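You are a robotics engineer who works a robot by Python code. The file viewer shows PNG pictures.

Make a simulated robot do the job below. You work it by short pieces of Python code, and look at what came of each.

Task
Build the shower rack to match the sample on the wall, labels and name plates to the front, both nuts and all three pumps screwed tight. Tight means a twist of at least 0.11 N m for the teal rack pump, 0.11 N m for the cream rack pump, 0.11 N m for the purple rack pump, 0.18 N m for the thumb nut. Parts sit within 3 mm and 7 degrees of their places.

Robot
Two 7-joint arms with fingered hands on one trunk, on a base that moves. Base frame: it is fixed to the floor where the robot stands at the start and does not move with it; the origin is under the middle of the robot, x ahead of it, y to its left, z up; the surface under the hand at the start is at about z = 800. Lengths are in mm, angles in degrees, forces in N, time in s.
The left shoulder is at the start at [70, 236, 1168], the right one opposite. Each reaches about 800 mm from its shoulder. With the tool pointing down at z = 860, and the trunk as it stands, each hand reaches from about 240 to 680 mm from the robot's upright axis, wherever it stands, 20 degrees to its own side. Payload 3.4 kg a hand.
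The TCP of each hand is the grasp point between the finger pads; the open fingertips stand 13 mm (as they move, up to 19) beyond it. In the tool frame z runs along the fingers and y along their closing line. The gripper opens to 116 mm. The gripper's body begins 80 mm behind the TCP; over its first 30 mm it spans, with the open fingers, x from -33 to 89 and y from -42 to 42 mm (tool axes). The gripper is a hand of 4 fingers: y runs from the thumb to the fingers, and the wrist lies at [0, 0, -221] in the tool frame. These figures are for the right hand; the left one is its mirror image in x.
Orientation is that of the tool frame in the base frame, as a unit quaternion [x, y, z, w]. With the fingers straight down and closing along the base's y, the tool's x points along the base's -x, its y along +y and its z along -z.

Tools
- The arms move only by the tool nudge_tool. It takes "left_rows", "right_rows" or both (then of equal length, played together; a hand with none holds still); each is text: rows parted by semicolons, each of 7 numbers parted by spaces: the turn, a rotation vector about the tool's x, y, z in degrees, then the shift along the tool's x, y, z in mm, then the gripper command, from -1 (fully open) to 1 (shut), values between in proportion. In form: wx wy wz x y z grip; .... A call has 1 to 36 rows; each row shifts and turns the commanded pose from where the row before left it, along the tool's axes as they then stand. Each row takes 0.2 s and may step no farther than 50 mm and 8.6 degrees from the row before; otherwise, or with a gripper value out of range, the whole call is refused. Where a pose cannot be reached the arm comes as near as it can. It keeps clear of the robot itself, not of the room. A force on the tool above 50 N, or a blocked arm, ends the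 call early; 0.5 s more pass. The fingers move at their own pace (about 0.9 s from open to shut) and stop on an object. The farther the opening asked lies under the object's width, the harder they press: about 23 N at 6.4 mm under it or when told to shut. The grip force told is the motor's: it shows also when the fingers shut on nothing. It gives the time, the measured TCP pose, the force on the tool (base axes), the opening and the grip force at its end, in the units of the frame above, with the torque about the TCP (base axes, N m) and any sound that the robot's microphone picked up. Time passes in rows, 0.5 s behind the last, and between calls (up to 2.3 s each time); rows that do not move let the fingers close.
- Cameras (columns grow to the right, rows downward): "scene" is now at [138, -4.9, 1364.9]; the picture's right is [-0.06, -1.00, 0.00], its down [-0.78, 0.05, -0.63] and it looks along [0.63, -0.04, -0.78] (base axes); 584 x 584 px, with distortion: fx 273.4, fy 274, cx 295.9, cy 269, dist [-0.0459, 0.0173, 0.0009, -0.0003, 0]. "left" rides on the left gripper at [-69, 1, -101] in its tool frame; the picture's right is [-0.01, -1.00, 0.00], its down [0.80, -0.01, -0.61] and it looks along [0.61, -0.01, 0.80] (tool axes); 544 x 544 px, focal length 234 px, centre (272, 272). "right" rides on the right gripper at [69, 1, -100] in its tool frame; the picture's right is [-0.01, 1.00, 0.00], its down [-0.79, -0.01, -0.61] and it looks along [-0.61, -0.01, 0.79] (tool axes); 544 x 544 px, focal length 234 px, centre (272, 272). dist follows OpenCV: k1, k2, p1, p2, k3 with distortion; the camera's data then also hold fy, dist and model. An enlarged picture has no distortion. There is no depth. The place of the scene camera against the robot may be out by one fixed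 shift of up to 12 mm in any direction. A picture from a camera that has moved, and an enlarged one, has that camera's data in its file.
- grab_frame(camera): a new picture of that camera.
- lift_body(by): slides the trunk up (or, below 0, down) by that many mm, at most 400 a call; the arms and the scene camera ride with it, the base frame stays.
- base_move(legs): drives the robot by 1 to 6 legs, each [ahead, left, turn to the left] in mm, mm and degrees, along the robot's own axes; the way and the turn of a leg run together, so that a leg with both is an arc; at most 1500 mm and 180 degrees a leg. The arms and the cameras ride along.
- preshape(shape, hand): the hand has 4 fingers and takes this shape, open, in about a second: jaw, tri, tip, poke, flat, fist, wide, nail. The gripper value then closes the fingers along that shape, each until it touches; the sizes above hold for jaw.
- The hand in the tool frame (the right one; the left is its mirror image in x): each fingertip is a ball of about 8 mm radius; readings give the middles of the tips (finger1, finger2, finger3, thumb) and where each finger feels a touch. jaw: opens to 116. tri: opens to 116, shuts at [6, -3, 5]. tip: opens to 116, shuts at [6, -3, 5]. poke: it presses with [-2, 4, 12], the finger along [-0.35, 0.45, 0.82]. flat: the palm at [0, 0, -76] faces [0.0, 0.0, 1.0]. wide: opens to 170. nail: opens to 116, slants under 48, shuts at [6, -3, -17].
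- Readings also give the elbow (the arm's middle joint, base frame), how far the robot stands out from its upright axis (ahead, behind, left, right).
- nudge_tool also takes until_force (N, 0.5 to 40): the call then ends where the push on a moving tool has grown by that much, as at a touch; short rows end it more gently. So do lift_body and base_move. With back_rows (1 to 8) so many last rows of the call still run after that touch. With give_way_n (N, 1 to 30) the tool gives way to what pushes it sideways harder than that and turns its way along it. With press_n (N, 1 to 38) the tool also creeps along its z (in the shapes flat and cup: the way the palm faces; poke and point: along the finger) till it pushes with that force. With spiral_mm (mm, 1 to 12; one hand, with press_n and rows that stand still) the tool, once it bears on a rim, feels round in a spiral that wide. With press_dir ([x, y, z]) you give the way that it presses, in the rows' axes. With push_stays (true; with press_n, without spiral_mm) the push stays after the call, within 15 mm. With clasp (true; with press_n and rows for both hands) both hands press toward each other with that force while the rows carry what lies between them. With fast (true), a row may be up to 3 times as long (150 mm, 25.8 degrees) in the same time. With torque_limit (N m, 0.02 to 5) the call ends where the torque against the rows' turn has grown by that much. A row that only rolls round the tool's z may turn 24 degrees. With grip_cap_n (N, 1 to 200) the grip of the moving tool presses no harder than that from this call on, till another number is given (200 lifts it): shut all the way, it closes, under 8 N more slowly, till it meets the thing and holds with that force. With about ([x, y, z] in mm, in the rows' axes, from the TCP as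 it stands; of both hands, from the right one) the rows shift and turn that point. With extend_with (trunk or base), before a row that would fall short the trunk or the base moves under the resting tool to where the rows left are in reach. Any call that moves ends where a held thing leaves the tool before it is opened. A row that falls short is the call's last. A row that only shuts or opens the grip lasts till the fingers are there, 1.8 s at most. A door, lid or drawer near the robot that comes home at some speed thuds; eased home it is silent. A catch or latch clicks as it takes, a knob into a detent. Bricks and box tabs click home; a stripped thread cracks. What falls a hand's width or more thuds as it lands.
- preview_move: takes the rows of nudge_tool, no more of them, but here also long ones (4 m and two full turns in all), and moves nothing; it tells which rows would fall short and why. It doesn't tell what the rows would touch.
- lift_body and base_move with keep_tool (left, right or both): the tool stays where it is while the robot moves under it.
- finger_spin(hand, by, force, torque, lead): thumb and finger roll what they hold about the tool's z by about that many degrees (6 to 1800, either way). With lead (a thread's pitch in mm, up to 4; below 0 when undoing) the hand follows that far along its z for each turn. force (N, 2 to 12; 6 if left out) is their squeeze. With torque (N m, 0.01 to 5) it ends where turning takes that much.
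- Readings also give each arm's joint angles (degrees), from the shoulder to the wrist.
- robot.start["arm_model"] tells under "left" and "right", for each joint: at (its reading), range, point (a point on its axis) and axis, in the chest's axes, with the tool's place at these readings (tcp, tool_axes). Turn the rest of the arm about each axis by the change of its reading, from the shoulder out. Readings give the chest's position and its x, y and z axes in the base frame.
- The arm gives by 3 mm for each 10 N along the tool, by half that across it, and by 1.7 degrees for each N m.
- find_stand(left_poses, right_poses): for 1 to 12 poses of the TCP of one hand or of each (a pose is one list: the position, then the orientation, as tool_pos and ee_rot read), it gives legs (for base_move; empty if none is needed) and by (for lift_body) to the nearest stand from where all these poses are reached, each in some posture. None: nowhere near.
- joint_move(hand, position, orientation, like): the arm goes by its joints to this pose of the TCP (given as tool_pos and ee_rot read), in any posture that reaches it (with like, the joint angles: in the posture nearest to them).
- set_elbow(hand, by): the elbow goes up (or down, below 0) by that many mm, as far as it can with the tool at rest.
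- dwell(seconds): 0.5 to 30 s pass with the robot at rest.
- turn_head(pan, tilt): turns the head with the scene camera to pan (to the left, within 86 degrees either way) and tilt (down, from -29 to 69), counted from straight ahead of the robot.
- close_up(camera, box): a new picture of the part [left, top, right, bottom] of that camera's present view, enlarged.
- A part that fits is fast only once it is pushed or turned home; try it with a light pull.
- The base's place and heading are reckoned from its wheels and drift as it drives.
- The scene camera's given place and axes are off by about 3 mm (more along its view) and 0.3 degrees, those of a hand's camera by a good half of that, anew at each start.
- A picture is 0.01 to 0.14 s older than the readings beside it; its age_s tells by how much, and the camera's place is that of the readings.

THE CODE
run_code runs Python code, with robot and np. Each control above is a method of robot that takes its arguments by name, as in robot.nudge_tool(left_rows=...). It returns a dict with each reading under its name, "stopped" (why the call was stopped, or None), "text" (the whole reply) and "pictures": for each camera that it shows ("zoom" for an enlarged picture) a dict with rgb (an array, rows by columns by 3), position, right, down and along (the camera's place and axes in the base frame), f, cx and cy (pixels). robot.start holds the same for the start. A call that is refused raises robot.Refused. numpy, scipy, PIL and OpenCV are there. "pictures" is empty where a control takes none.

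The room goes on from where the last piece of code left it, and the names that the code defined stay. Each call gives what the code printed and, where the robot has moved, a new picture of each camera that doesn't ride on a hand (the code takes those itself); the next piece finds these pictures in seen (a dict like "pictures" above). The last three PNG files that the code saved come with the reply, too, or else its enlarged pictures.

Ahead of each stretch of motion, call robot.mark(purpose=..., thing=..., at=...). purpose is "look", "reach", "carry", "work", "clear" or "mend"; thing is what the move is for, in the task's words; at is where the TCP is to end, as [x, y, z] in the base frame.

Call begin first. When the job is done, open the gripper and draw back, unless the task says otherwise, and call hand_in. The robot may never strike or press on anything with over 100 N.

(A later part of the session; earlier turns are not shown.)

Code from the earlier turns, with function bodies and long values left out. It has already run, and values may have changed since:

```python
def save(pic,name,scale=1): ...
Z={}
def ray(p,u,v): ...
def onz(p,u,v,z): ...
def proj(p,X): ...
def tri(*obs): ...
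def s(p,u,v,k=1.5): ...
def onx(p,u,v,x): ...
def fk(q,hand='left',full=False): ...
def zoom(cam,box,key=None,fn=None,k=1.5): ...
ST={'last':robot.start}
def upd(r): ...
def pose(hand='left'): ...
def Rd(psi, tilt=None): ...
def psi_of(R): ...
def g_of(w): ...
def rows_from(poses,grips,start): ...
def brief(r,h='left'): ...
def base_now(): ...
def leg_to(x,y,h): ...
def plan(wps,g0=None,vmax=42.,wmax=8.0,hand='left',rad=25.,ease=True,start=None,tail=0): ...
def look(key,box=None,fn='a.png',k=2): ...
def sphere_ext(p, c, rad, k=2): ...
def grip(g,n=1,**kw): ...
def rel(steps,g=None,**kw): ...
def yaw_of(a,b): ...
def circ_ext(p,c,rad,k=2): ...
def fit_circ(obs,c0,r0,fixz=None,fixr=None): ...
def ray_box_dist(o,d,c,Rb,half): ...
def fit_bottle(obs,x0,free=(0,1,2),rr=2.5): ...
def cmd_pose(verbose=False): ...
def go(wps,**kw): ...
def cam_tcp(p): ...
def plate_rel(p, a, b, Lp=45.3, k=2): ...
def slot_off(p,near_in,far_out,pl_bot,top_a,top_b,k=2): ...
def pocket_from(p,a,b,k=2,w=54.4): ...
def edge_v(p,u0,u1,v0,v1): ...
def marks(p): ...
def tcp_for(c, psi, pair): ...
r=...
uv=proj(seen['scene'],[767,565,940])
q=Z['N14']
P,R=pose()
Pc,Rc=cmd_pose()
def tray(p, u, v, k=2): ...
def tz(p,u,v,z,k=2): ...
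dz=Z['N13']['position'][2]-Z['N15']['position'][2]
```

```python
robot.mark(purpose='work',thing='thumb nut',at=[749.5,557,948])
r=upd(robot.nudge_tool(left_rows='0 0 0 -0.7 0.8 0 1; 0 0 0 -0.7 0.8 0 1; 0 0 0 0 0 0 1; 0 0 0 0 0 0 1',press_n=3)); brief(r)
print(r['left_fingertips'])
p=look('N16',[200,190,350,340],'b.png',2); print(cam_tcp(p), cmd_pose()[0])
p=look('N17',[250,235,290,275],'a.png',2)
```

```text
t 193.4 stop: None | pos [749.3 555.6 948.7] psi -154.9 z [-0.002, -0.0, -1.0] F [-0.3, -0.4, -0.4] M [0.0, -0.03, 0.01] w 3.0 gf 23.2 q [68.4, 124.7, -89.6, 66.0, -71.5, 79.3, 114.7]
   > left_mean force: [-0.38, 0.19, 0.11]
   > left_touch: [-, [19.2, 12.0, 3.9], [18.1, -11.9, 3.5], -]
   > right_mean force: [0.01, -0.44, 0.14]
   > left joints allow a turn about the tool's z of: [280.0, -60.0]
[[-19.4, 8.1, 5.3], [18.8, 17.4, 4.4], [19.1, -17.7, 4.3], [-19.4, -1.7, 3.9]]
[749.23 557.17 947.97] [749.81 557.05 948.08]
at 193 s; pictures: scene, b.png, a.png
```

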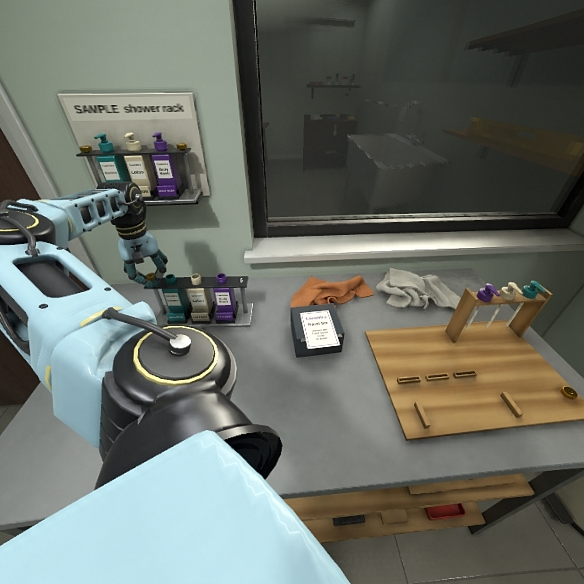

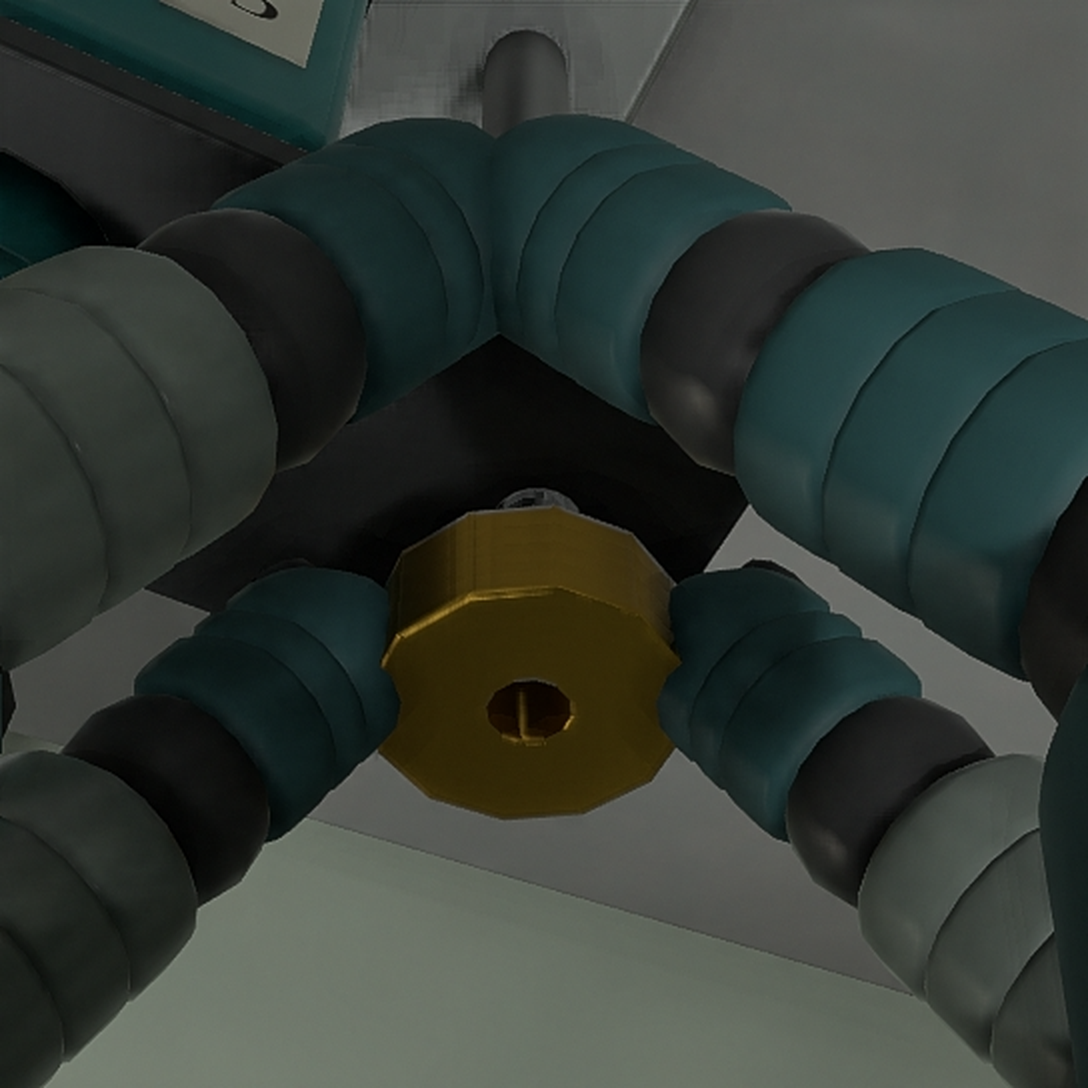

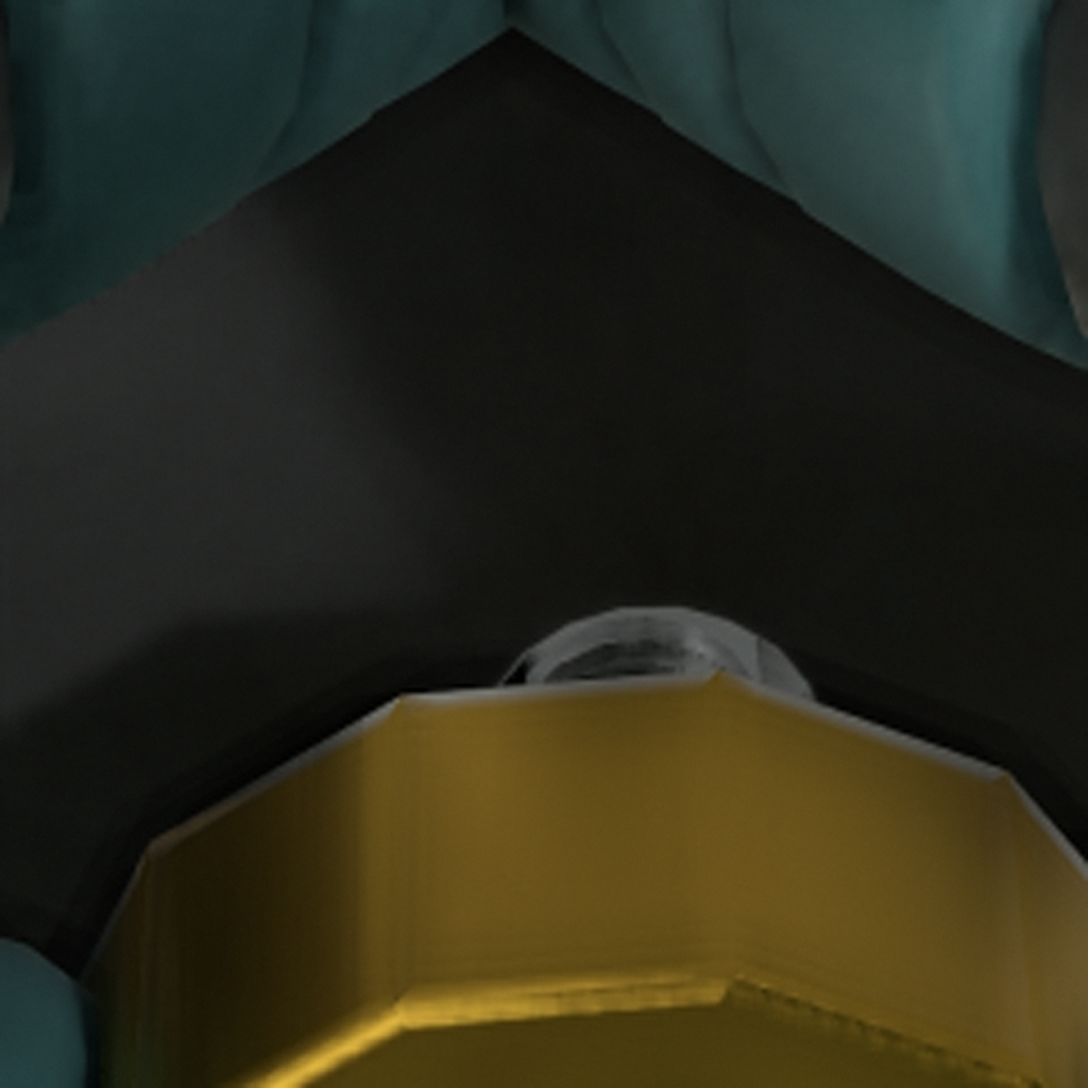

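```python
def turn(deg,step=12,about=(18.8,0,0),pre=0,dzrow=0.,g=1.,**kw):
    n=int(np.ceil(abs(deg)/step)); a=deg/n
    rows=['0 0 0 0 0 0 %.3f'%g]*pre+['0 0 %.3f 0 0 %.3f %.3f'%(a,dzrow,g)]*n
    ps0=ST['psi']
    if about is not None: kw['about']=list(about)
    r=upd(robot.nudge_tool(left_rows='; '.join(rows),**kw))
    ps=psi_of(pose()[1]); q7a=ST.get('q7'); 
    # unwrap with the wrist joint
    return r
def unwrap_psi(prev_psi,prev_q7):
    q7=ST['last']['left_joint angles'][6]; est=prev_psi+(q7-prev_q7); ps=psi_of(pose()[1])
    return est+((ps-est+180)%360-180)
def stroke(deg,**kw):
    ps0=ST['psi'];q0=ST['last']['left_joint angles'][6]
    r=turn(deg,**kw); ST['psi']=unwrap_psi(ps0,q0); ST['g']=kw.get('g',1.); brief(r); print('psi',ST['psi'],r['left_fingertips']); return r
robot.mark(purpose='work',thing='thumb nut',at=[781,555,946])
try:
    stroke(120,step=12,pre=2,press_n=3,torque_limit=0.25)
except robot.Refused as e:
    print('refused',e)
p=look('N18',[200,190,350,340],'b.png',2); print(cam_tcp(p), cmd_pose()[0])
```

```text
refused row 3 steps farther than a row can; nothing moved
[749.23 557.17 947.97] [749.81 557.05 948.08]
at 193 s; pictures: scene, b.png
```

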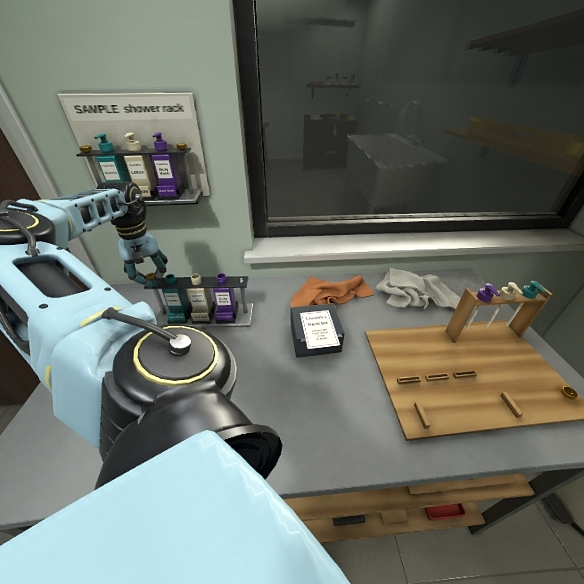

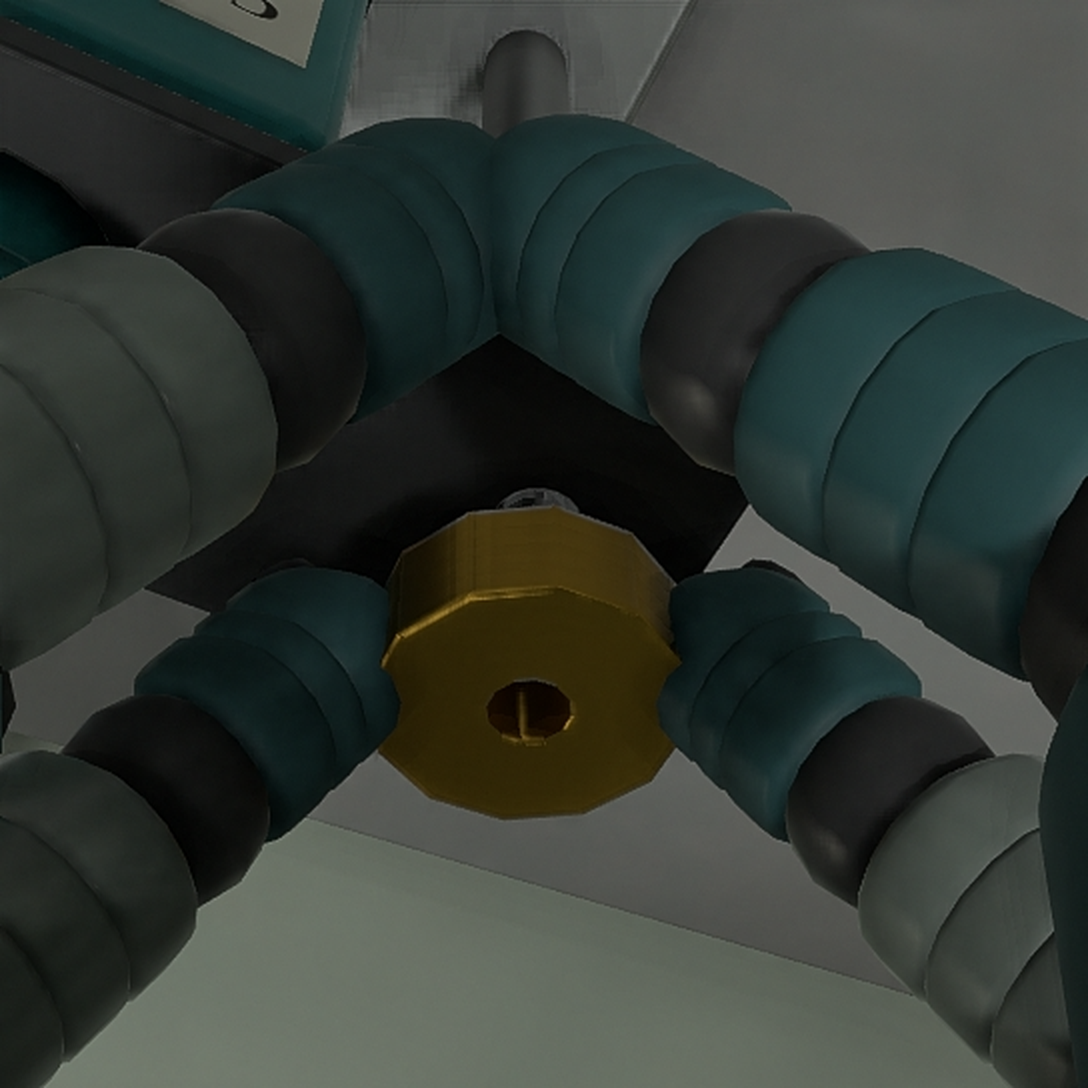

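```python
stroke(119,step=8.5,pre=2,press_n=3,torque_limit=0.25)
p=look('N18',[200,190,350,340],'b.png',2); print(cam_tcp(p), cmd_pose()[0])
```

```text
t 197.5 stop: None | pos [767.3 584.6 943.8] psi 85.9 z [-0.0, -0.006, -1.0] F [0.1, 2.0, 2.4] M [-0.08, -0.02, 0.01] w 3.0 gf 23.4 q [73.2, 118.4, -91.9, 51.6, -73.0, 82.0, -12.4]
   > left_touch: [-, [19.1, 11.7, 3.8], [18.8, -11.9, 3.6], -]
   > left joints allow a turn about the tool's z of: [160.0, -190.0]
psi 85.8657605071865 [[-19.4, 8.1, 5.3], [18.8, 17.4, 4.4], [19.1, -17.7, 4.3], [-19.4, -1.7, 3.9]]
[767.91 584.05 942.39] [768.3  583.17 941.79]
at 197 s; pictures: scene, b.png
```

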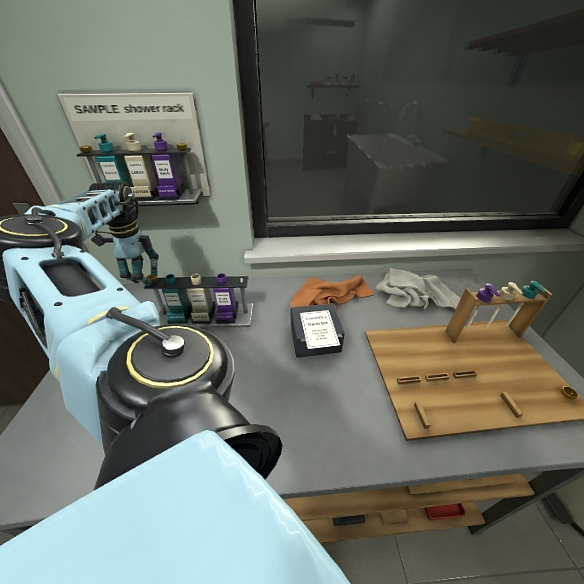

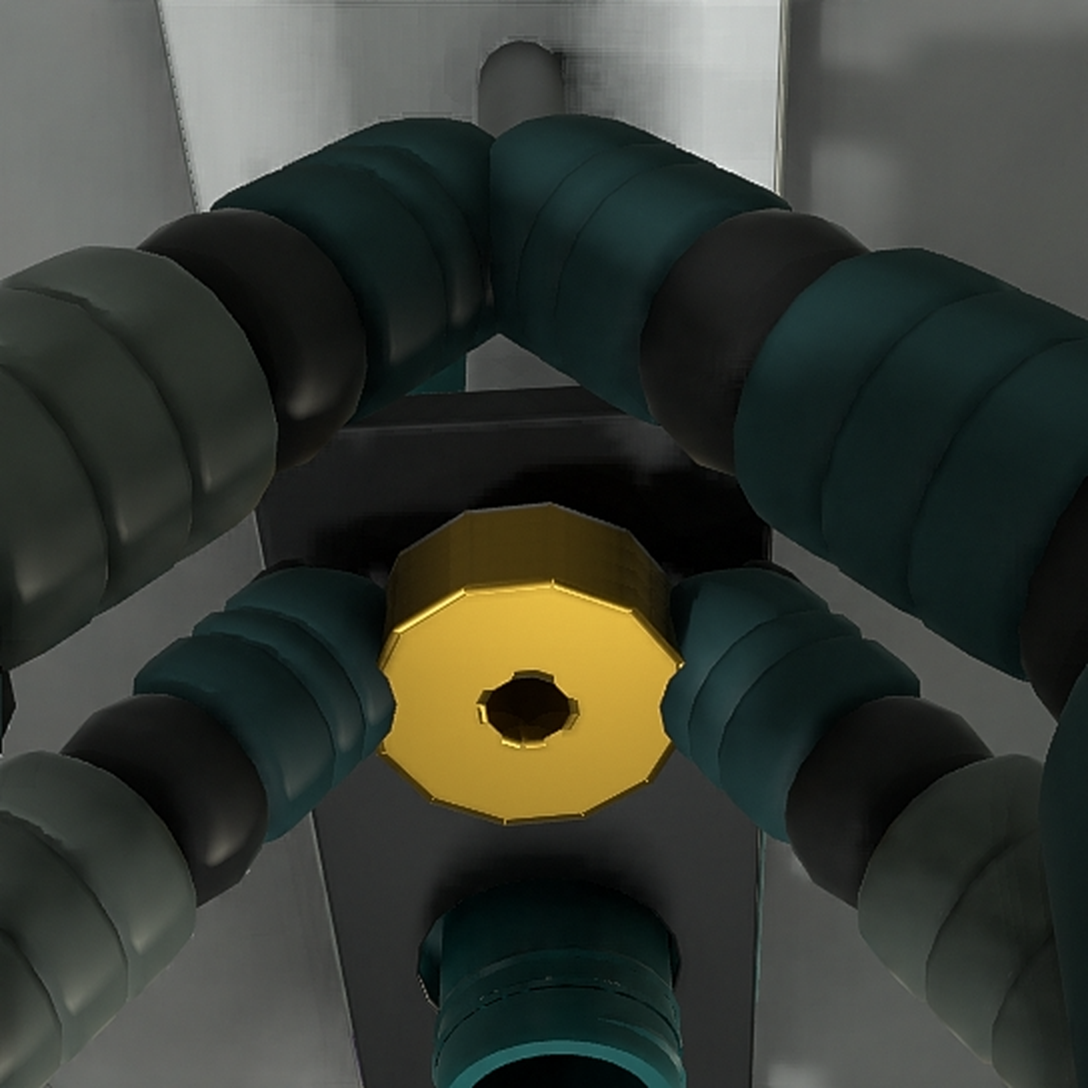

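```python
robot.mark(purpose='work',thing='thumb nut',at=[783,555,942])
stroke(115,step=8.5,press_n=2.5,torque_limit=0.25)
p=look('N19',[200,190,350,340],'b.png',2); print(cam_tcp(p), cmd_pose()[0])
uv=proj(seen['scene'],[767,565,940])
zoom('scene',[uv[0]-20,uv[1]-20,uv[0]+20,uv[1]+20],'S14','a.png',1.5)
```

```text
t 200.9 stop: None | pos [783.4 556.3 943.3] psi -29.0 z [-0.002, -0.001, -1.0] F [1.3, 2.0, 2.9] M [0.07, 0.02, -0.02] w 3.0 gf 23.2 q [73.0, 115.2, -89.8, 51.8, -74.7, 82.8, -123.4]
   > left_touch: [-, [19.2, 12.5, 4.4], [19.0, -11.5, 3.9], -]
   > left joints allow a turn about the tool's z of: [50.0, -300.0]
psi -28.962169055503168 [[-19.4, 8.1, 5.3], [18.8, 17.4, 4.4], [19.1, -17.7, 4.3], [-19.4, -1.7, 3.9]]
[783.64 555.13 943.1 ] [782.89 555.42 942.09]
at 201 s; pictures: scene, b.png, a.png
```

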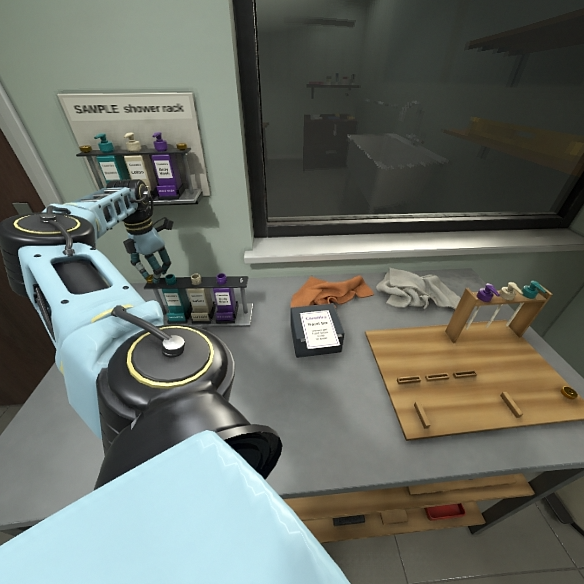

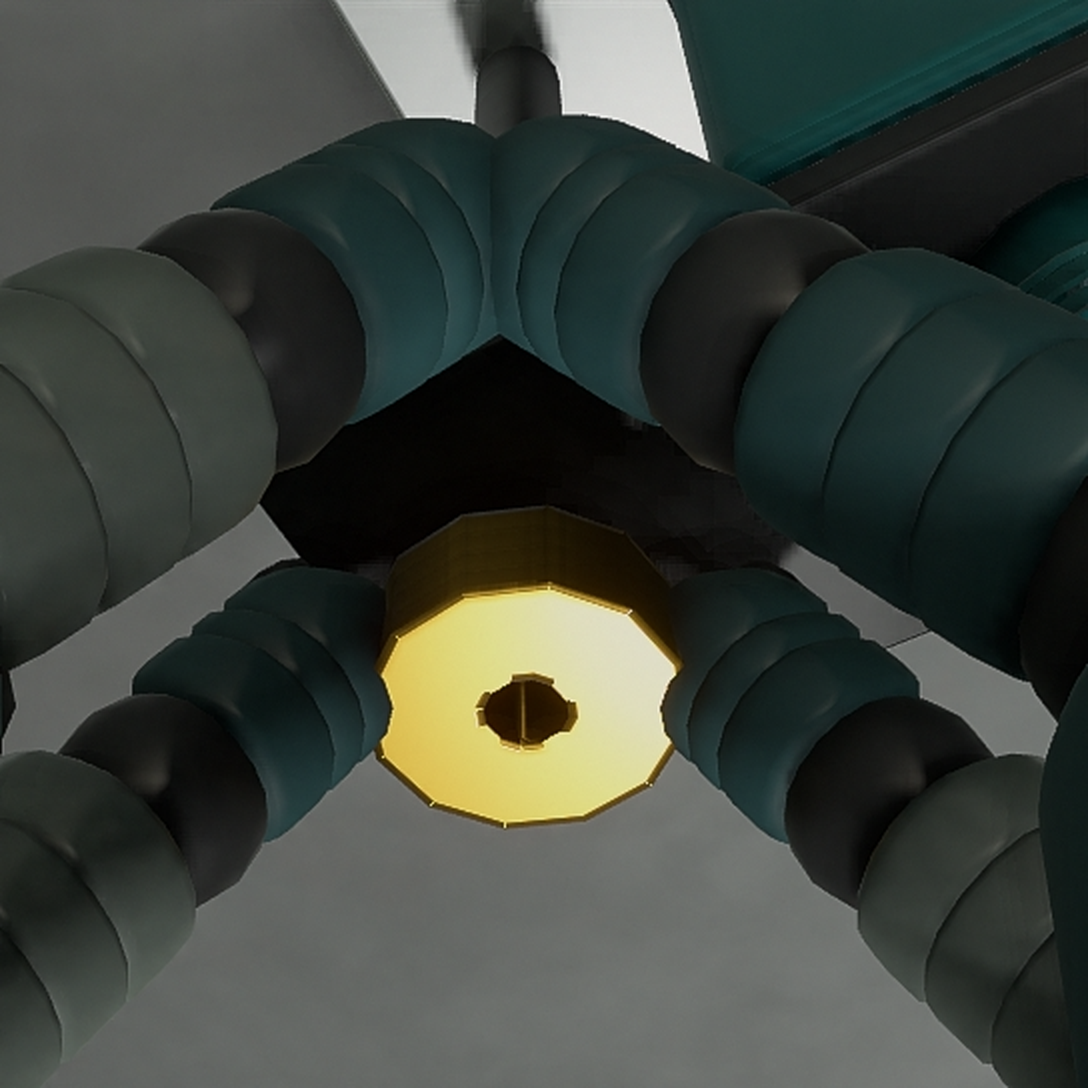

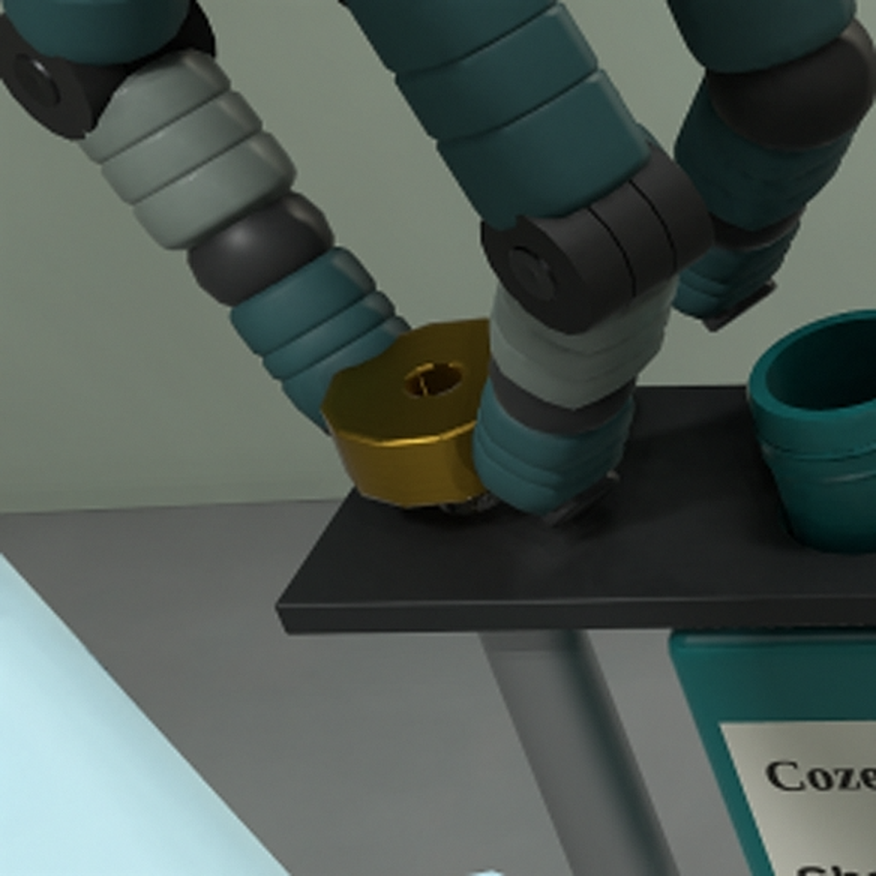

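```python
def swing_back(c,psi_to,z_end,pair=1,w=35,lift=7,step=17.,w0=28,w_end=32,off=18.8):
    Pc,Rc=cmd_pose(); ps0=ST['psi']; ps0=ps0+((psi_of(Rc)-ps0+180)%360-180)
    def tp(ps,z): 
        return np.r_[np.array(c[:2])+pair*off*np.array([np.cos(np.radians(ps)),np.sin(np.radians(ps))]),z]
    D=psi_to-ps0
    n=int(np.ceil(abs(D)/step))+2
    wts=np.ones(n);wts[0]=.25;wts[1]=.7;wts[-1]=.25;wts[-2]=.7
    pss=ps0+np.cumsum(wts)/wts.sum()*D
    poses=[(Pc,Rc)];gs=[g_of(w0)]
    for i,ps in enumerate(pss):
        z=Pc[2]+lift if i<n-2 else (z_end+lift*.6 if i==n-2 else z_end)
        if i==0: z=Pc[2]+lift*.7
        poses.append((tp(ps,z),Rd(ps))); gs.append(g_of(w) if i<n-1 else g_of(w_end))
    rows=rows_from(poses,gs,(Pc,Rc))
    rl=rows.split('; '); rl[0]='0 0 0 0 0 0 %.3f'%gs[0]
    r=upd(robot.nudge_tool(left_rows='; '.join(rl),fast=True)); ST['psi']=psi_to; ST['g']=gs[-1]; brief(r); return r
cL=np.array([766.6,564.9])
robot.mark(purpose='work',thing='thumb nut',at=[*tcp_for(cL,203,1),943])
swing_back(cL,203,943.0,w_end=30)
p=look('N20',[200,190,350,340],'b.png',2); print(cam_tcp(p), cmd_pose()[0])
zoom('scene',[uv[0]-20,uv[1]-20,uv[0]+20,uv[1]+20],'S15','a.png',1.5)
```

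```text
t 205.4 stop: None | pos [749.9 556.7 943. ] psi -157.0 z [-0.004, -0.001, -1.0] F [0.6, -0.1, 0.6] M [0.0, 0.01, 0.03] w 29.5 gf 0.0 q [53.0, 124.4, -90.5, 65.7, -56.8, 71.5, 108.5]
   > left joints allow a turn about the tool's z of: [280.0, -70.0]
[751.8  557.62 942.73] [749.7  557.46 942.82]
at 205 s; pictures: scene, b.png, a.png
```

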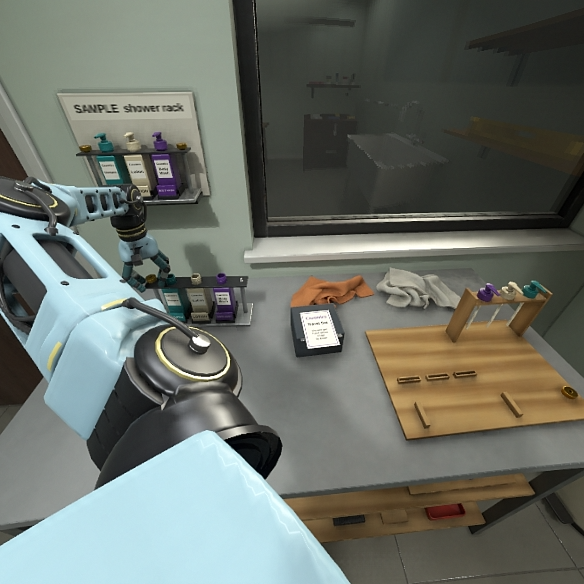

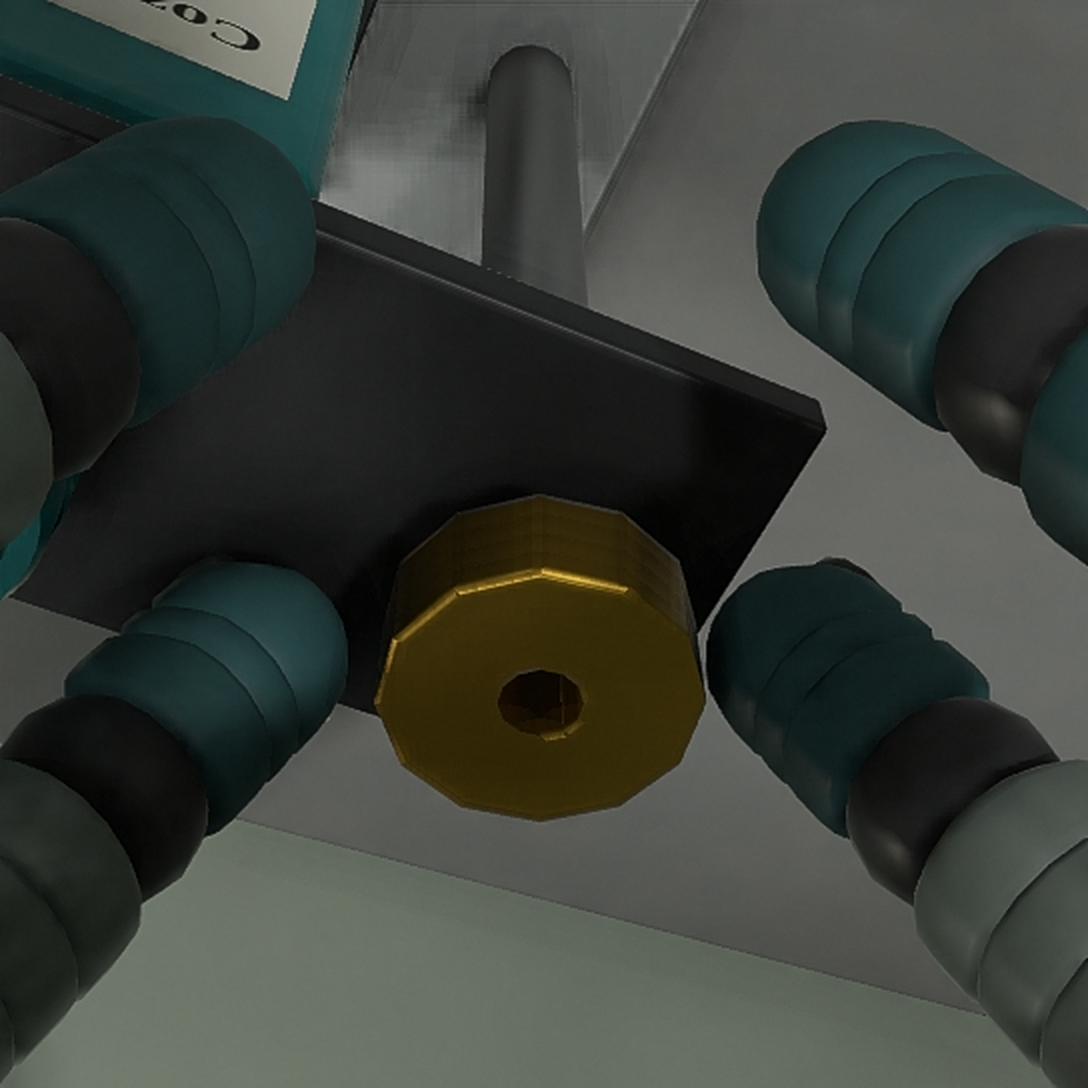

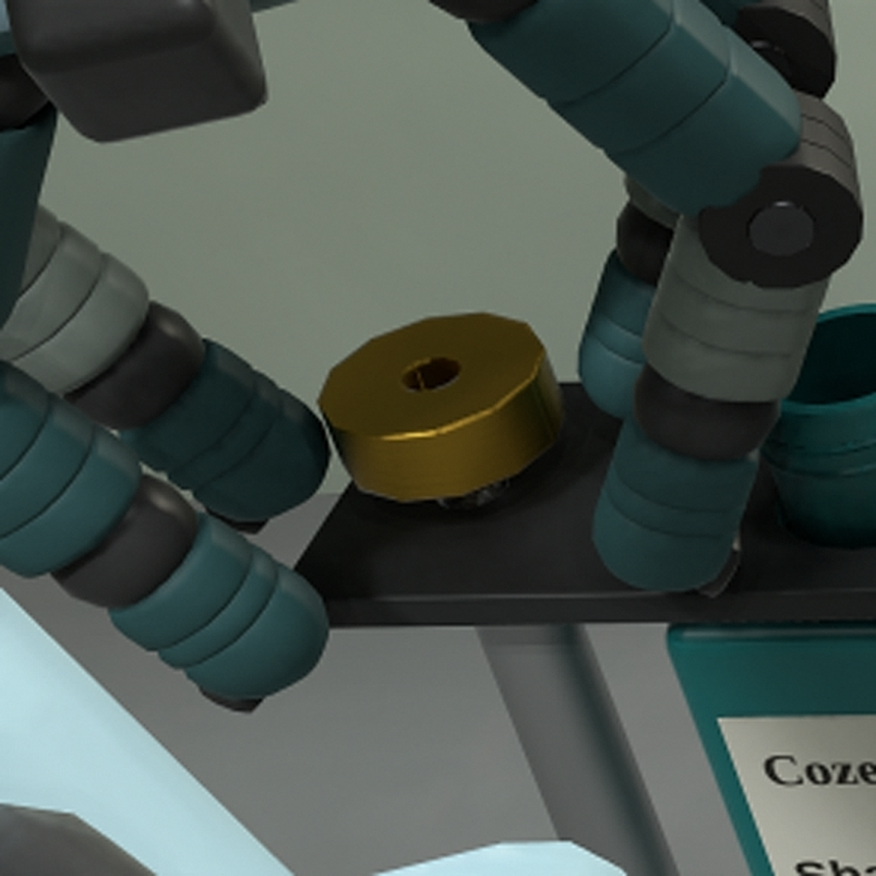

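```python
def screw(deg,shift=(0,0,0),about=(18.7,-0.2,0),step=8.5,pre=2,**kw):
    ps0=ST['psi'];q0=ST['last']['left_joint angles'][6]
    n=int(np.ceil(abs(deg)/step)); a=deg/n
    rows=['0 0 0 %.2f %.2f %.2f 1'%tuple(shift)]+['0 0 0 0 0 0 1']*(pre-1)+['0 0 %.3f 0 0 0 1'%a]*n
    if about is not None: kw['about']=list(about)
    r=upd(robot.nudge_tool(left_rows='; '.join(rows),**kw))
    ST['psi']=unwrap_psi(ps0,q0); ST['g']=1.; brief(r); print('psi',ST['psi'],r['left_fingertips']); return r
robot.mark(purpose='work',thing='thumb nut',at=[783,555.5,942.5])
screw(230,shift=(-0.2,-0.5,0),pre=3,press_n=2.5,torque_limit=0.25)
p=look('N21',[200,190,350,340],'b.png',2); print(cam_tcp(p), cmd_pose()[0])
zoom('scene',[uv[0]-20,uv[1]-20,uv[0]+20,uv[1]+20],'S16','a.png',1.5)
```

```text
t 217.0 stop: None | pos [784.3 556.7 940.7] psi -27.0 z [-0.006, -0.001, -1.0] F [-0.3, 1.1, 2.4] M [0.03, 0.04, 0.03] w 5.2 gf 23.2 q [66.7, 114.9, -89.6, 51.2, -69.2, 80.4, -122.5]
   > left_touch: [-, [19.0, 11.9, 3.9], [17.3, -12.3, 4.5], -]
   > left joints allow a turn about the tool's z of: [50.0, -300.0]
psi -26.960767128184244 [[-19.4, 6.1, 3.6], [19.0, 16.4, 3.8], [18.5, -16.2, 4.1], [-19.3, -2.5, 3.4]]
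[782.55 556.18 939.58] [782.9  556.54 939.63]
at 217 s; pictures: scene, b.png, a.png
```

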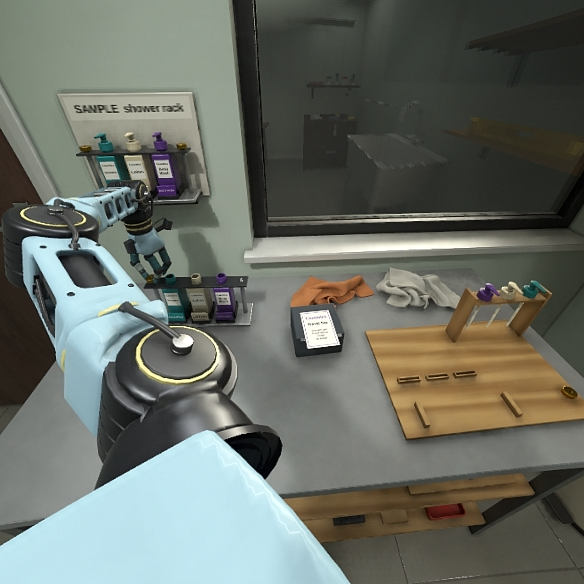

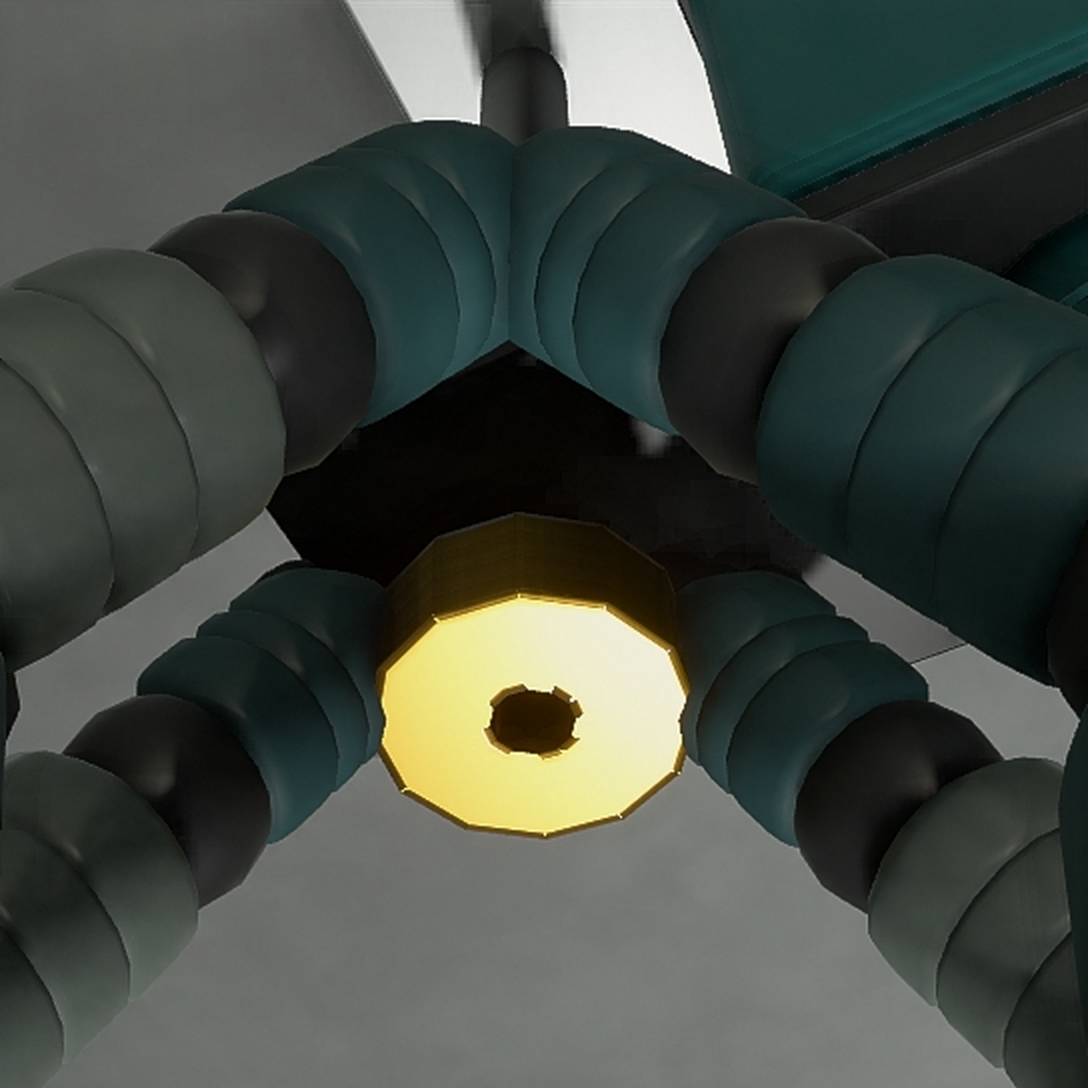

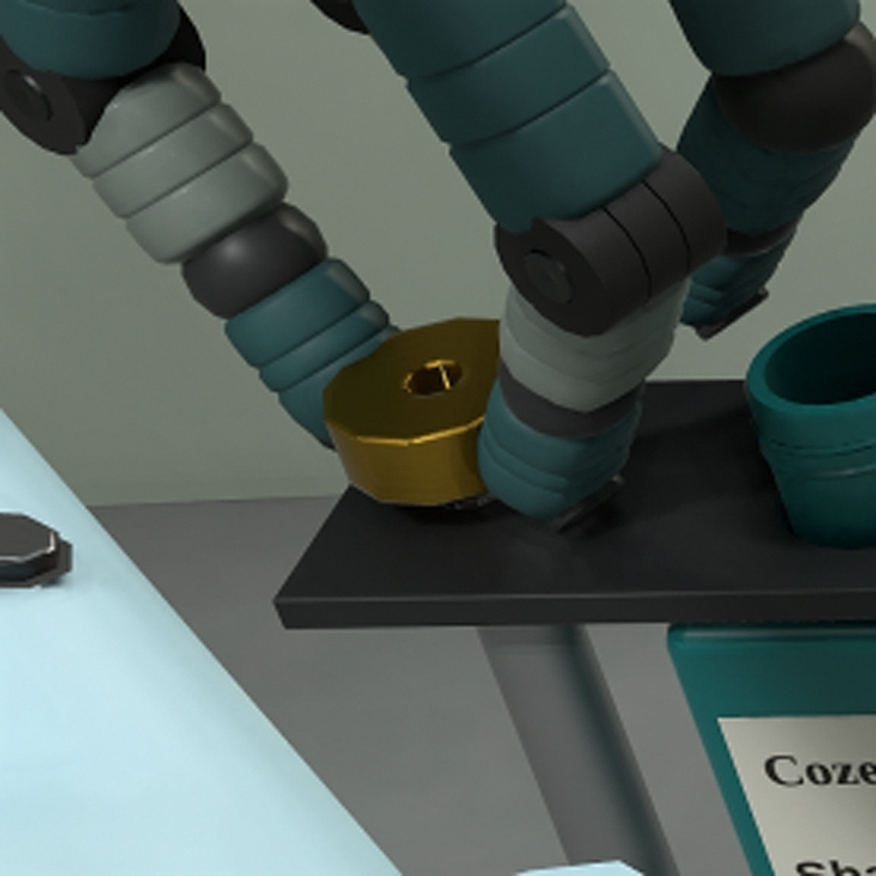

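```python
def screw(deg,shift=(0,0,0),about=(18.7,-0.2,0),step=8.5,pre=2,pitch=0.,**kw):
    ps0=ST['psi'];q0=ST['last']['left_joint angles'][6]
    n=int(np.ceil(abs(deg)/step)); a=deg/n
    rows=(['0 0 0 %.2f %.2f %.2f 1'%tuple(shift)]+['0 0 0 0 0 0 1']*(pre-1) if pre else [])+['0 0 %.3f 0 0 %.4f 1'%(a,pitch*a/360)]*n
    if about is not None: kw['about']=list(about)
    r=upd(robot.nudge_tool(left_rows='; '.join(rows),**kw))
    ST['psi']=unwrap_psi(ps0,q0); ST['g']=1.; brief(r); print('psi',ST['psi'],r['left_fingertips']); return r
cL=np.array([766.5,565.2])
for zz in (942.2,941.6):
    robot.mark(purpose='work',thing='thumb nut',at=[783,556,zz-.6])
    swing_back(cL,203,zz,w_end=31)
    r=screw(230,pre=1,pitch=1.,torque_limit=0.25)
    if r['stopped']: break
p=look('N22',[200,190,350,340],'b.png',2); print(cam_tcp(p), cmd_pose()[0])
zoom('scene',[uv[0]-20,uv[1]-20,uv[0]+20,uv[1]+20],'S17','a.png',1.5)
```

```text
t 221.7 stop: None | pos [750.4 556.4 942.3] psi -156.8 z [-0.002, -0.0, -1.0] F [0.3, -0.3, -0.2] M [-0.02, 0.02, -0.02] w 29.0 gf 0.1 q [40.4, 124.5, -90.2, 66.4, -45.0, 66.1, 105.0]
   > left joints allow a turn about the tool's z of: [280.0, -110.0]
t 229.1 stop: None | pos [785.  557.7 942.1] psi -26.6 z [-0.001, 0.002, -1.0] F [-2.1, 2.5, -2.8] M [0.0, -0.05, 0.02] w 6.7 gf 23.4 q [66.8, 115.3, -89.5, 51.8, -69.4, 80.1, -121.9]
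   > left_touch: [-, [18.8, 10.5, 4.2], [17.2, -12.4, 3.6], -]
   > left joints allow a turn about the tool's z of: [50.0, -300.0]
psi -26.59906614931424 [[-18.9, 5.5, 3.9], [19.3, 16.6, 4.8], [20.0, -17.8, 4.4], [-18.6, -3.6, 2.8]]
t 234.8 stop: None | pos [748.8 558.3 941.5] psi -157.2 z [-0.005, -0.005, -1.0] F [-0.3, 0.7, -0.5] M [-0.01, 0.03, 0.02] w 30.5 gf 0.0 q [40.1, 124.4, -90.8, 65.8, -43.7, 66.1, 103.6]
   > left joints allow a turn about the tool's z of: [280.0, -110.0]
t 242.9 stop: None | pos [782.7 555.8 942.2] psi -27.1 z [-0.0, -0.002, -1.0] F [-3.7, -3.7, -2.7] M [-0.07, -0.03, 0.16] w 5.2 gf 23.5 q [64.6, 115.3, -89.4, 51.7, -67.2, 79.4, -122.8]
   > left_touch: [-, [19.0, 12.1, 3.9], [18.2, -12.6, 4.4], -]
   > left joints allow a turn about the tool's z of: [50.0, -300.0]
psi -27.07168665067573 [[-18.9, 5.7, 3.9], [19.2, 16.5, 3.5], [19.1, -15.8, 3.8], [-18.2, -3.6, 3.5]]
[783.69 556.76 940.57] [783.53 557.58 941.41]
at 243 s; pictures: scene, b.png, a.png
```

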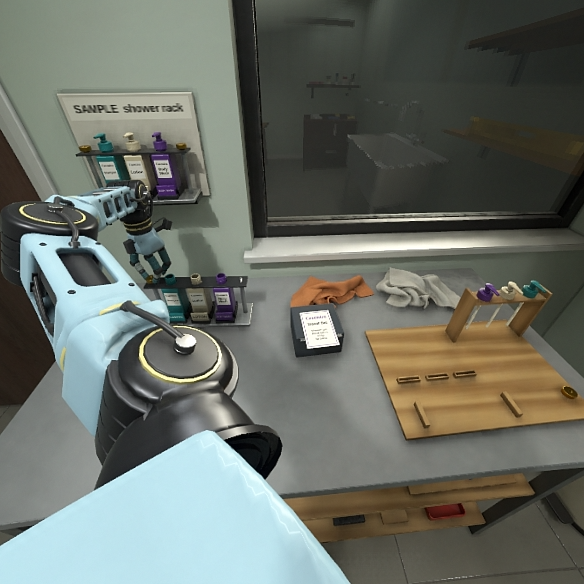

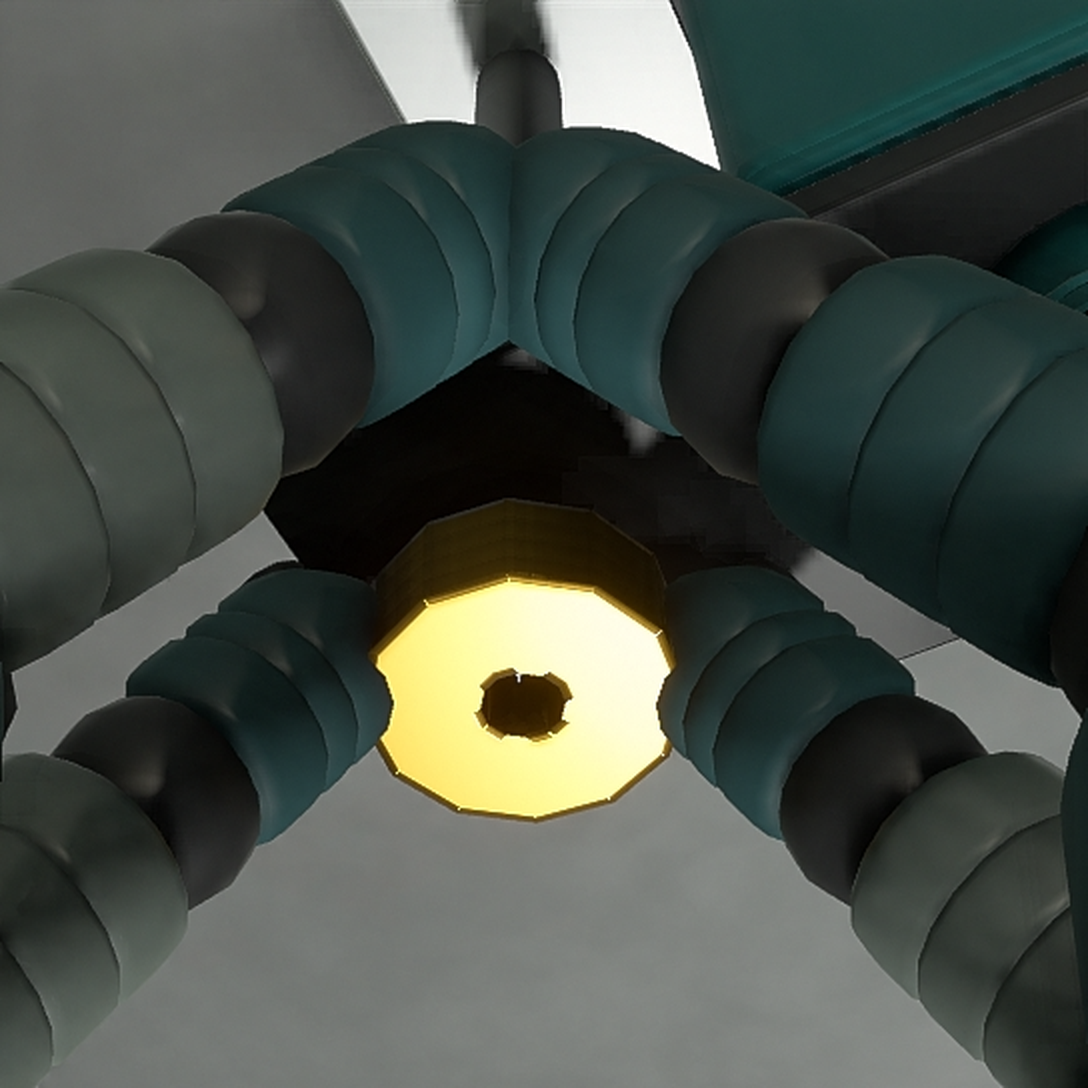

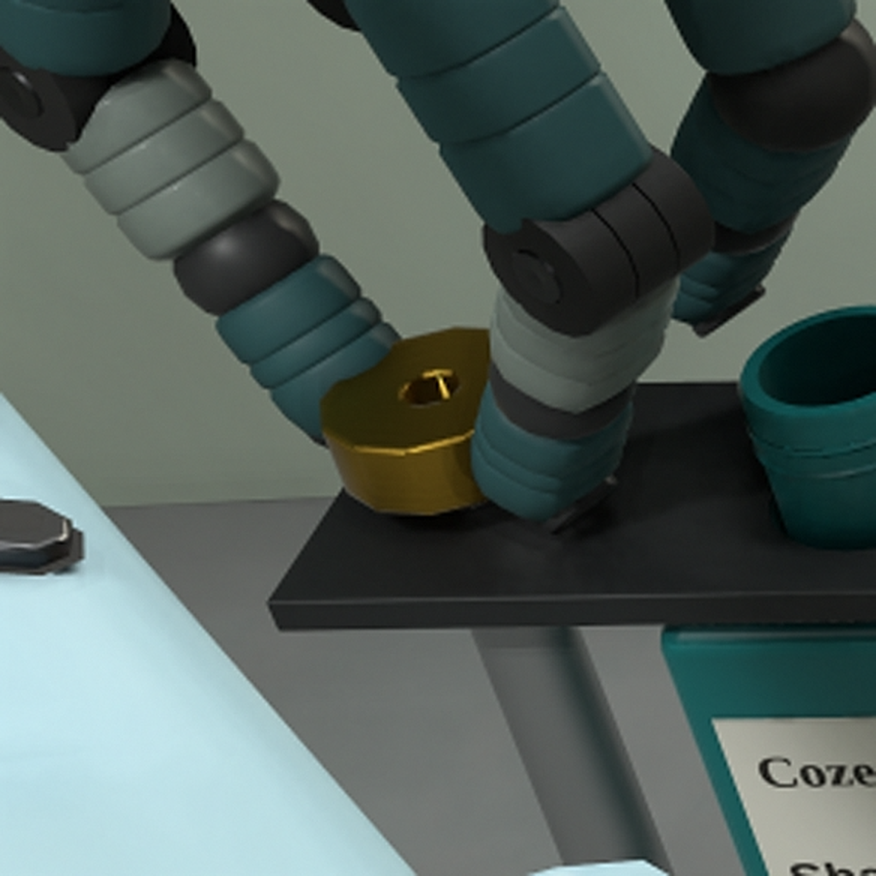

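```python
cL=np.array([766.4,565.0])
robot.mark(purpose='work',thing='thumb nut',at=[783,556,941])
swing_back(cL,203,941.3,w_end=31)
p=look('N23',[200,190,350,340],'b.png',2); print(cam_tcp(p), cmd_pose()[0])
zoom('scene',[uv[0]-10,uv[1]-9,uv[0]+10,uv[1]+11],'S18','a.png',1.5)
from PIL import Image
im=Z['S18']['rgb'].astype(float); im=255*(im/255)**0.5
Image.fromarray(im.astype(np.uint8)).resize((876,876),Image.LANCZOS).save('a.png')
```

```text
t 248.9 stop: None | pos [747.9 558.1 941.2] psi -157.0 z [-0.004, 0.001, -1.0] F [0.8, 0.1, -1.0] M [0.0, 0.03, -0.01] w 31.1 gf 0.1 q [35.5, 124.7, -90.9, 66.8, -39.5, 64.0, 102.3]
   > left joints allow a turn about the tool's z of: [280.0, -110.0]
[746.96 558.22 940.26] [748.34 557.36 941.39]
at 249 s; pictures: scene, b.png, a.png
```

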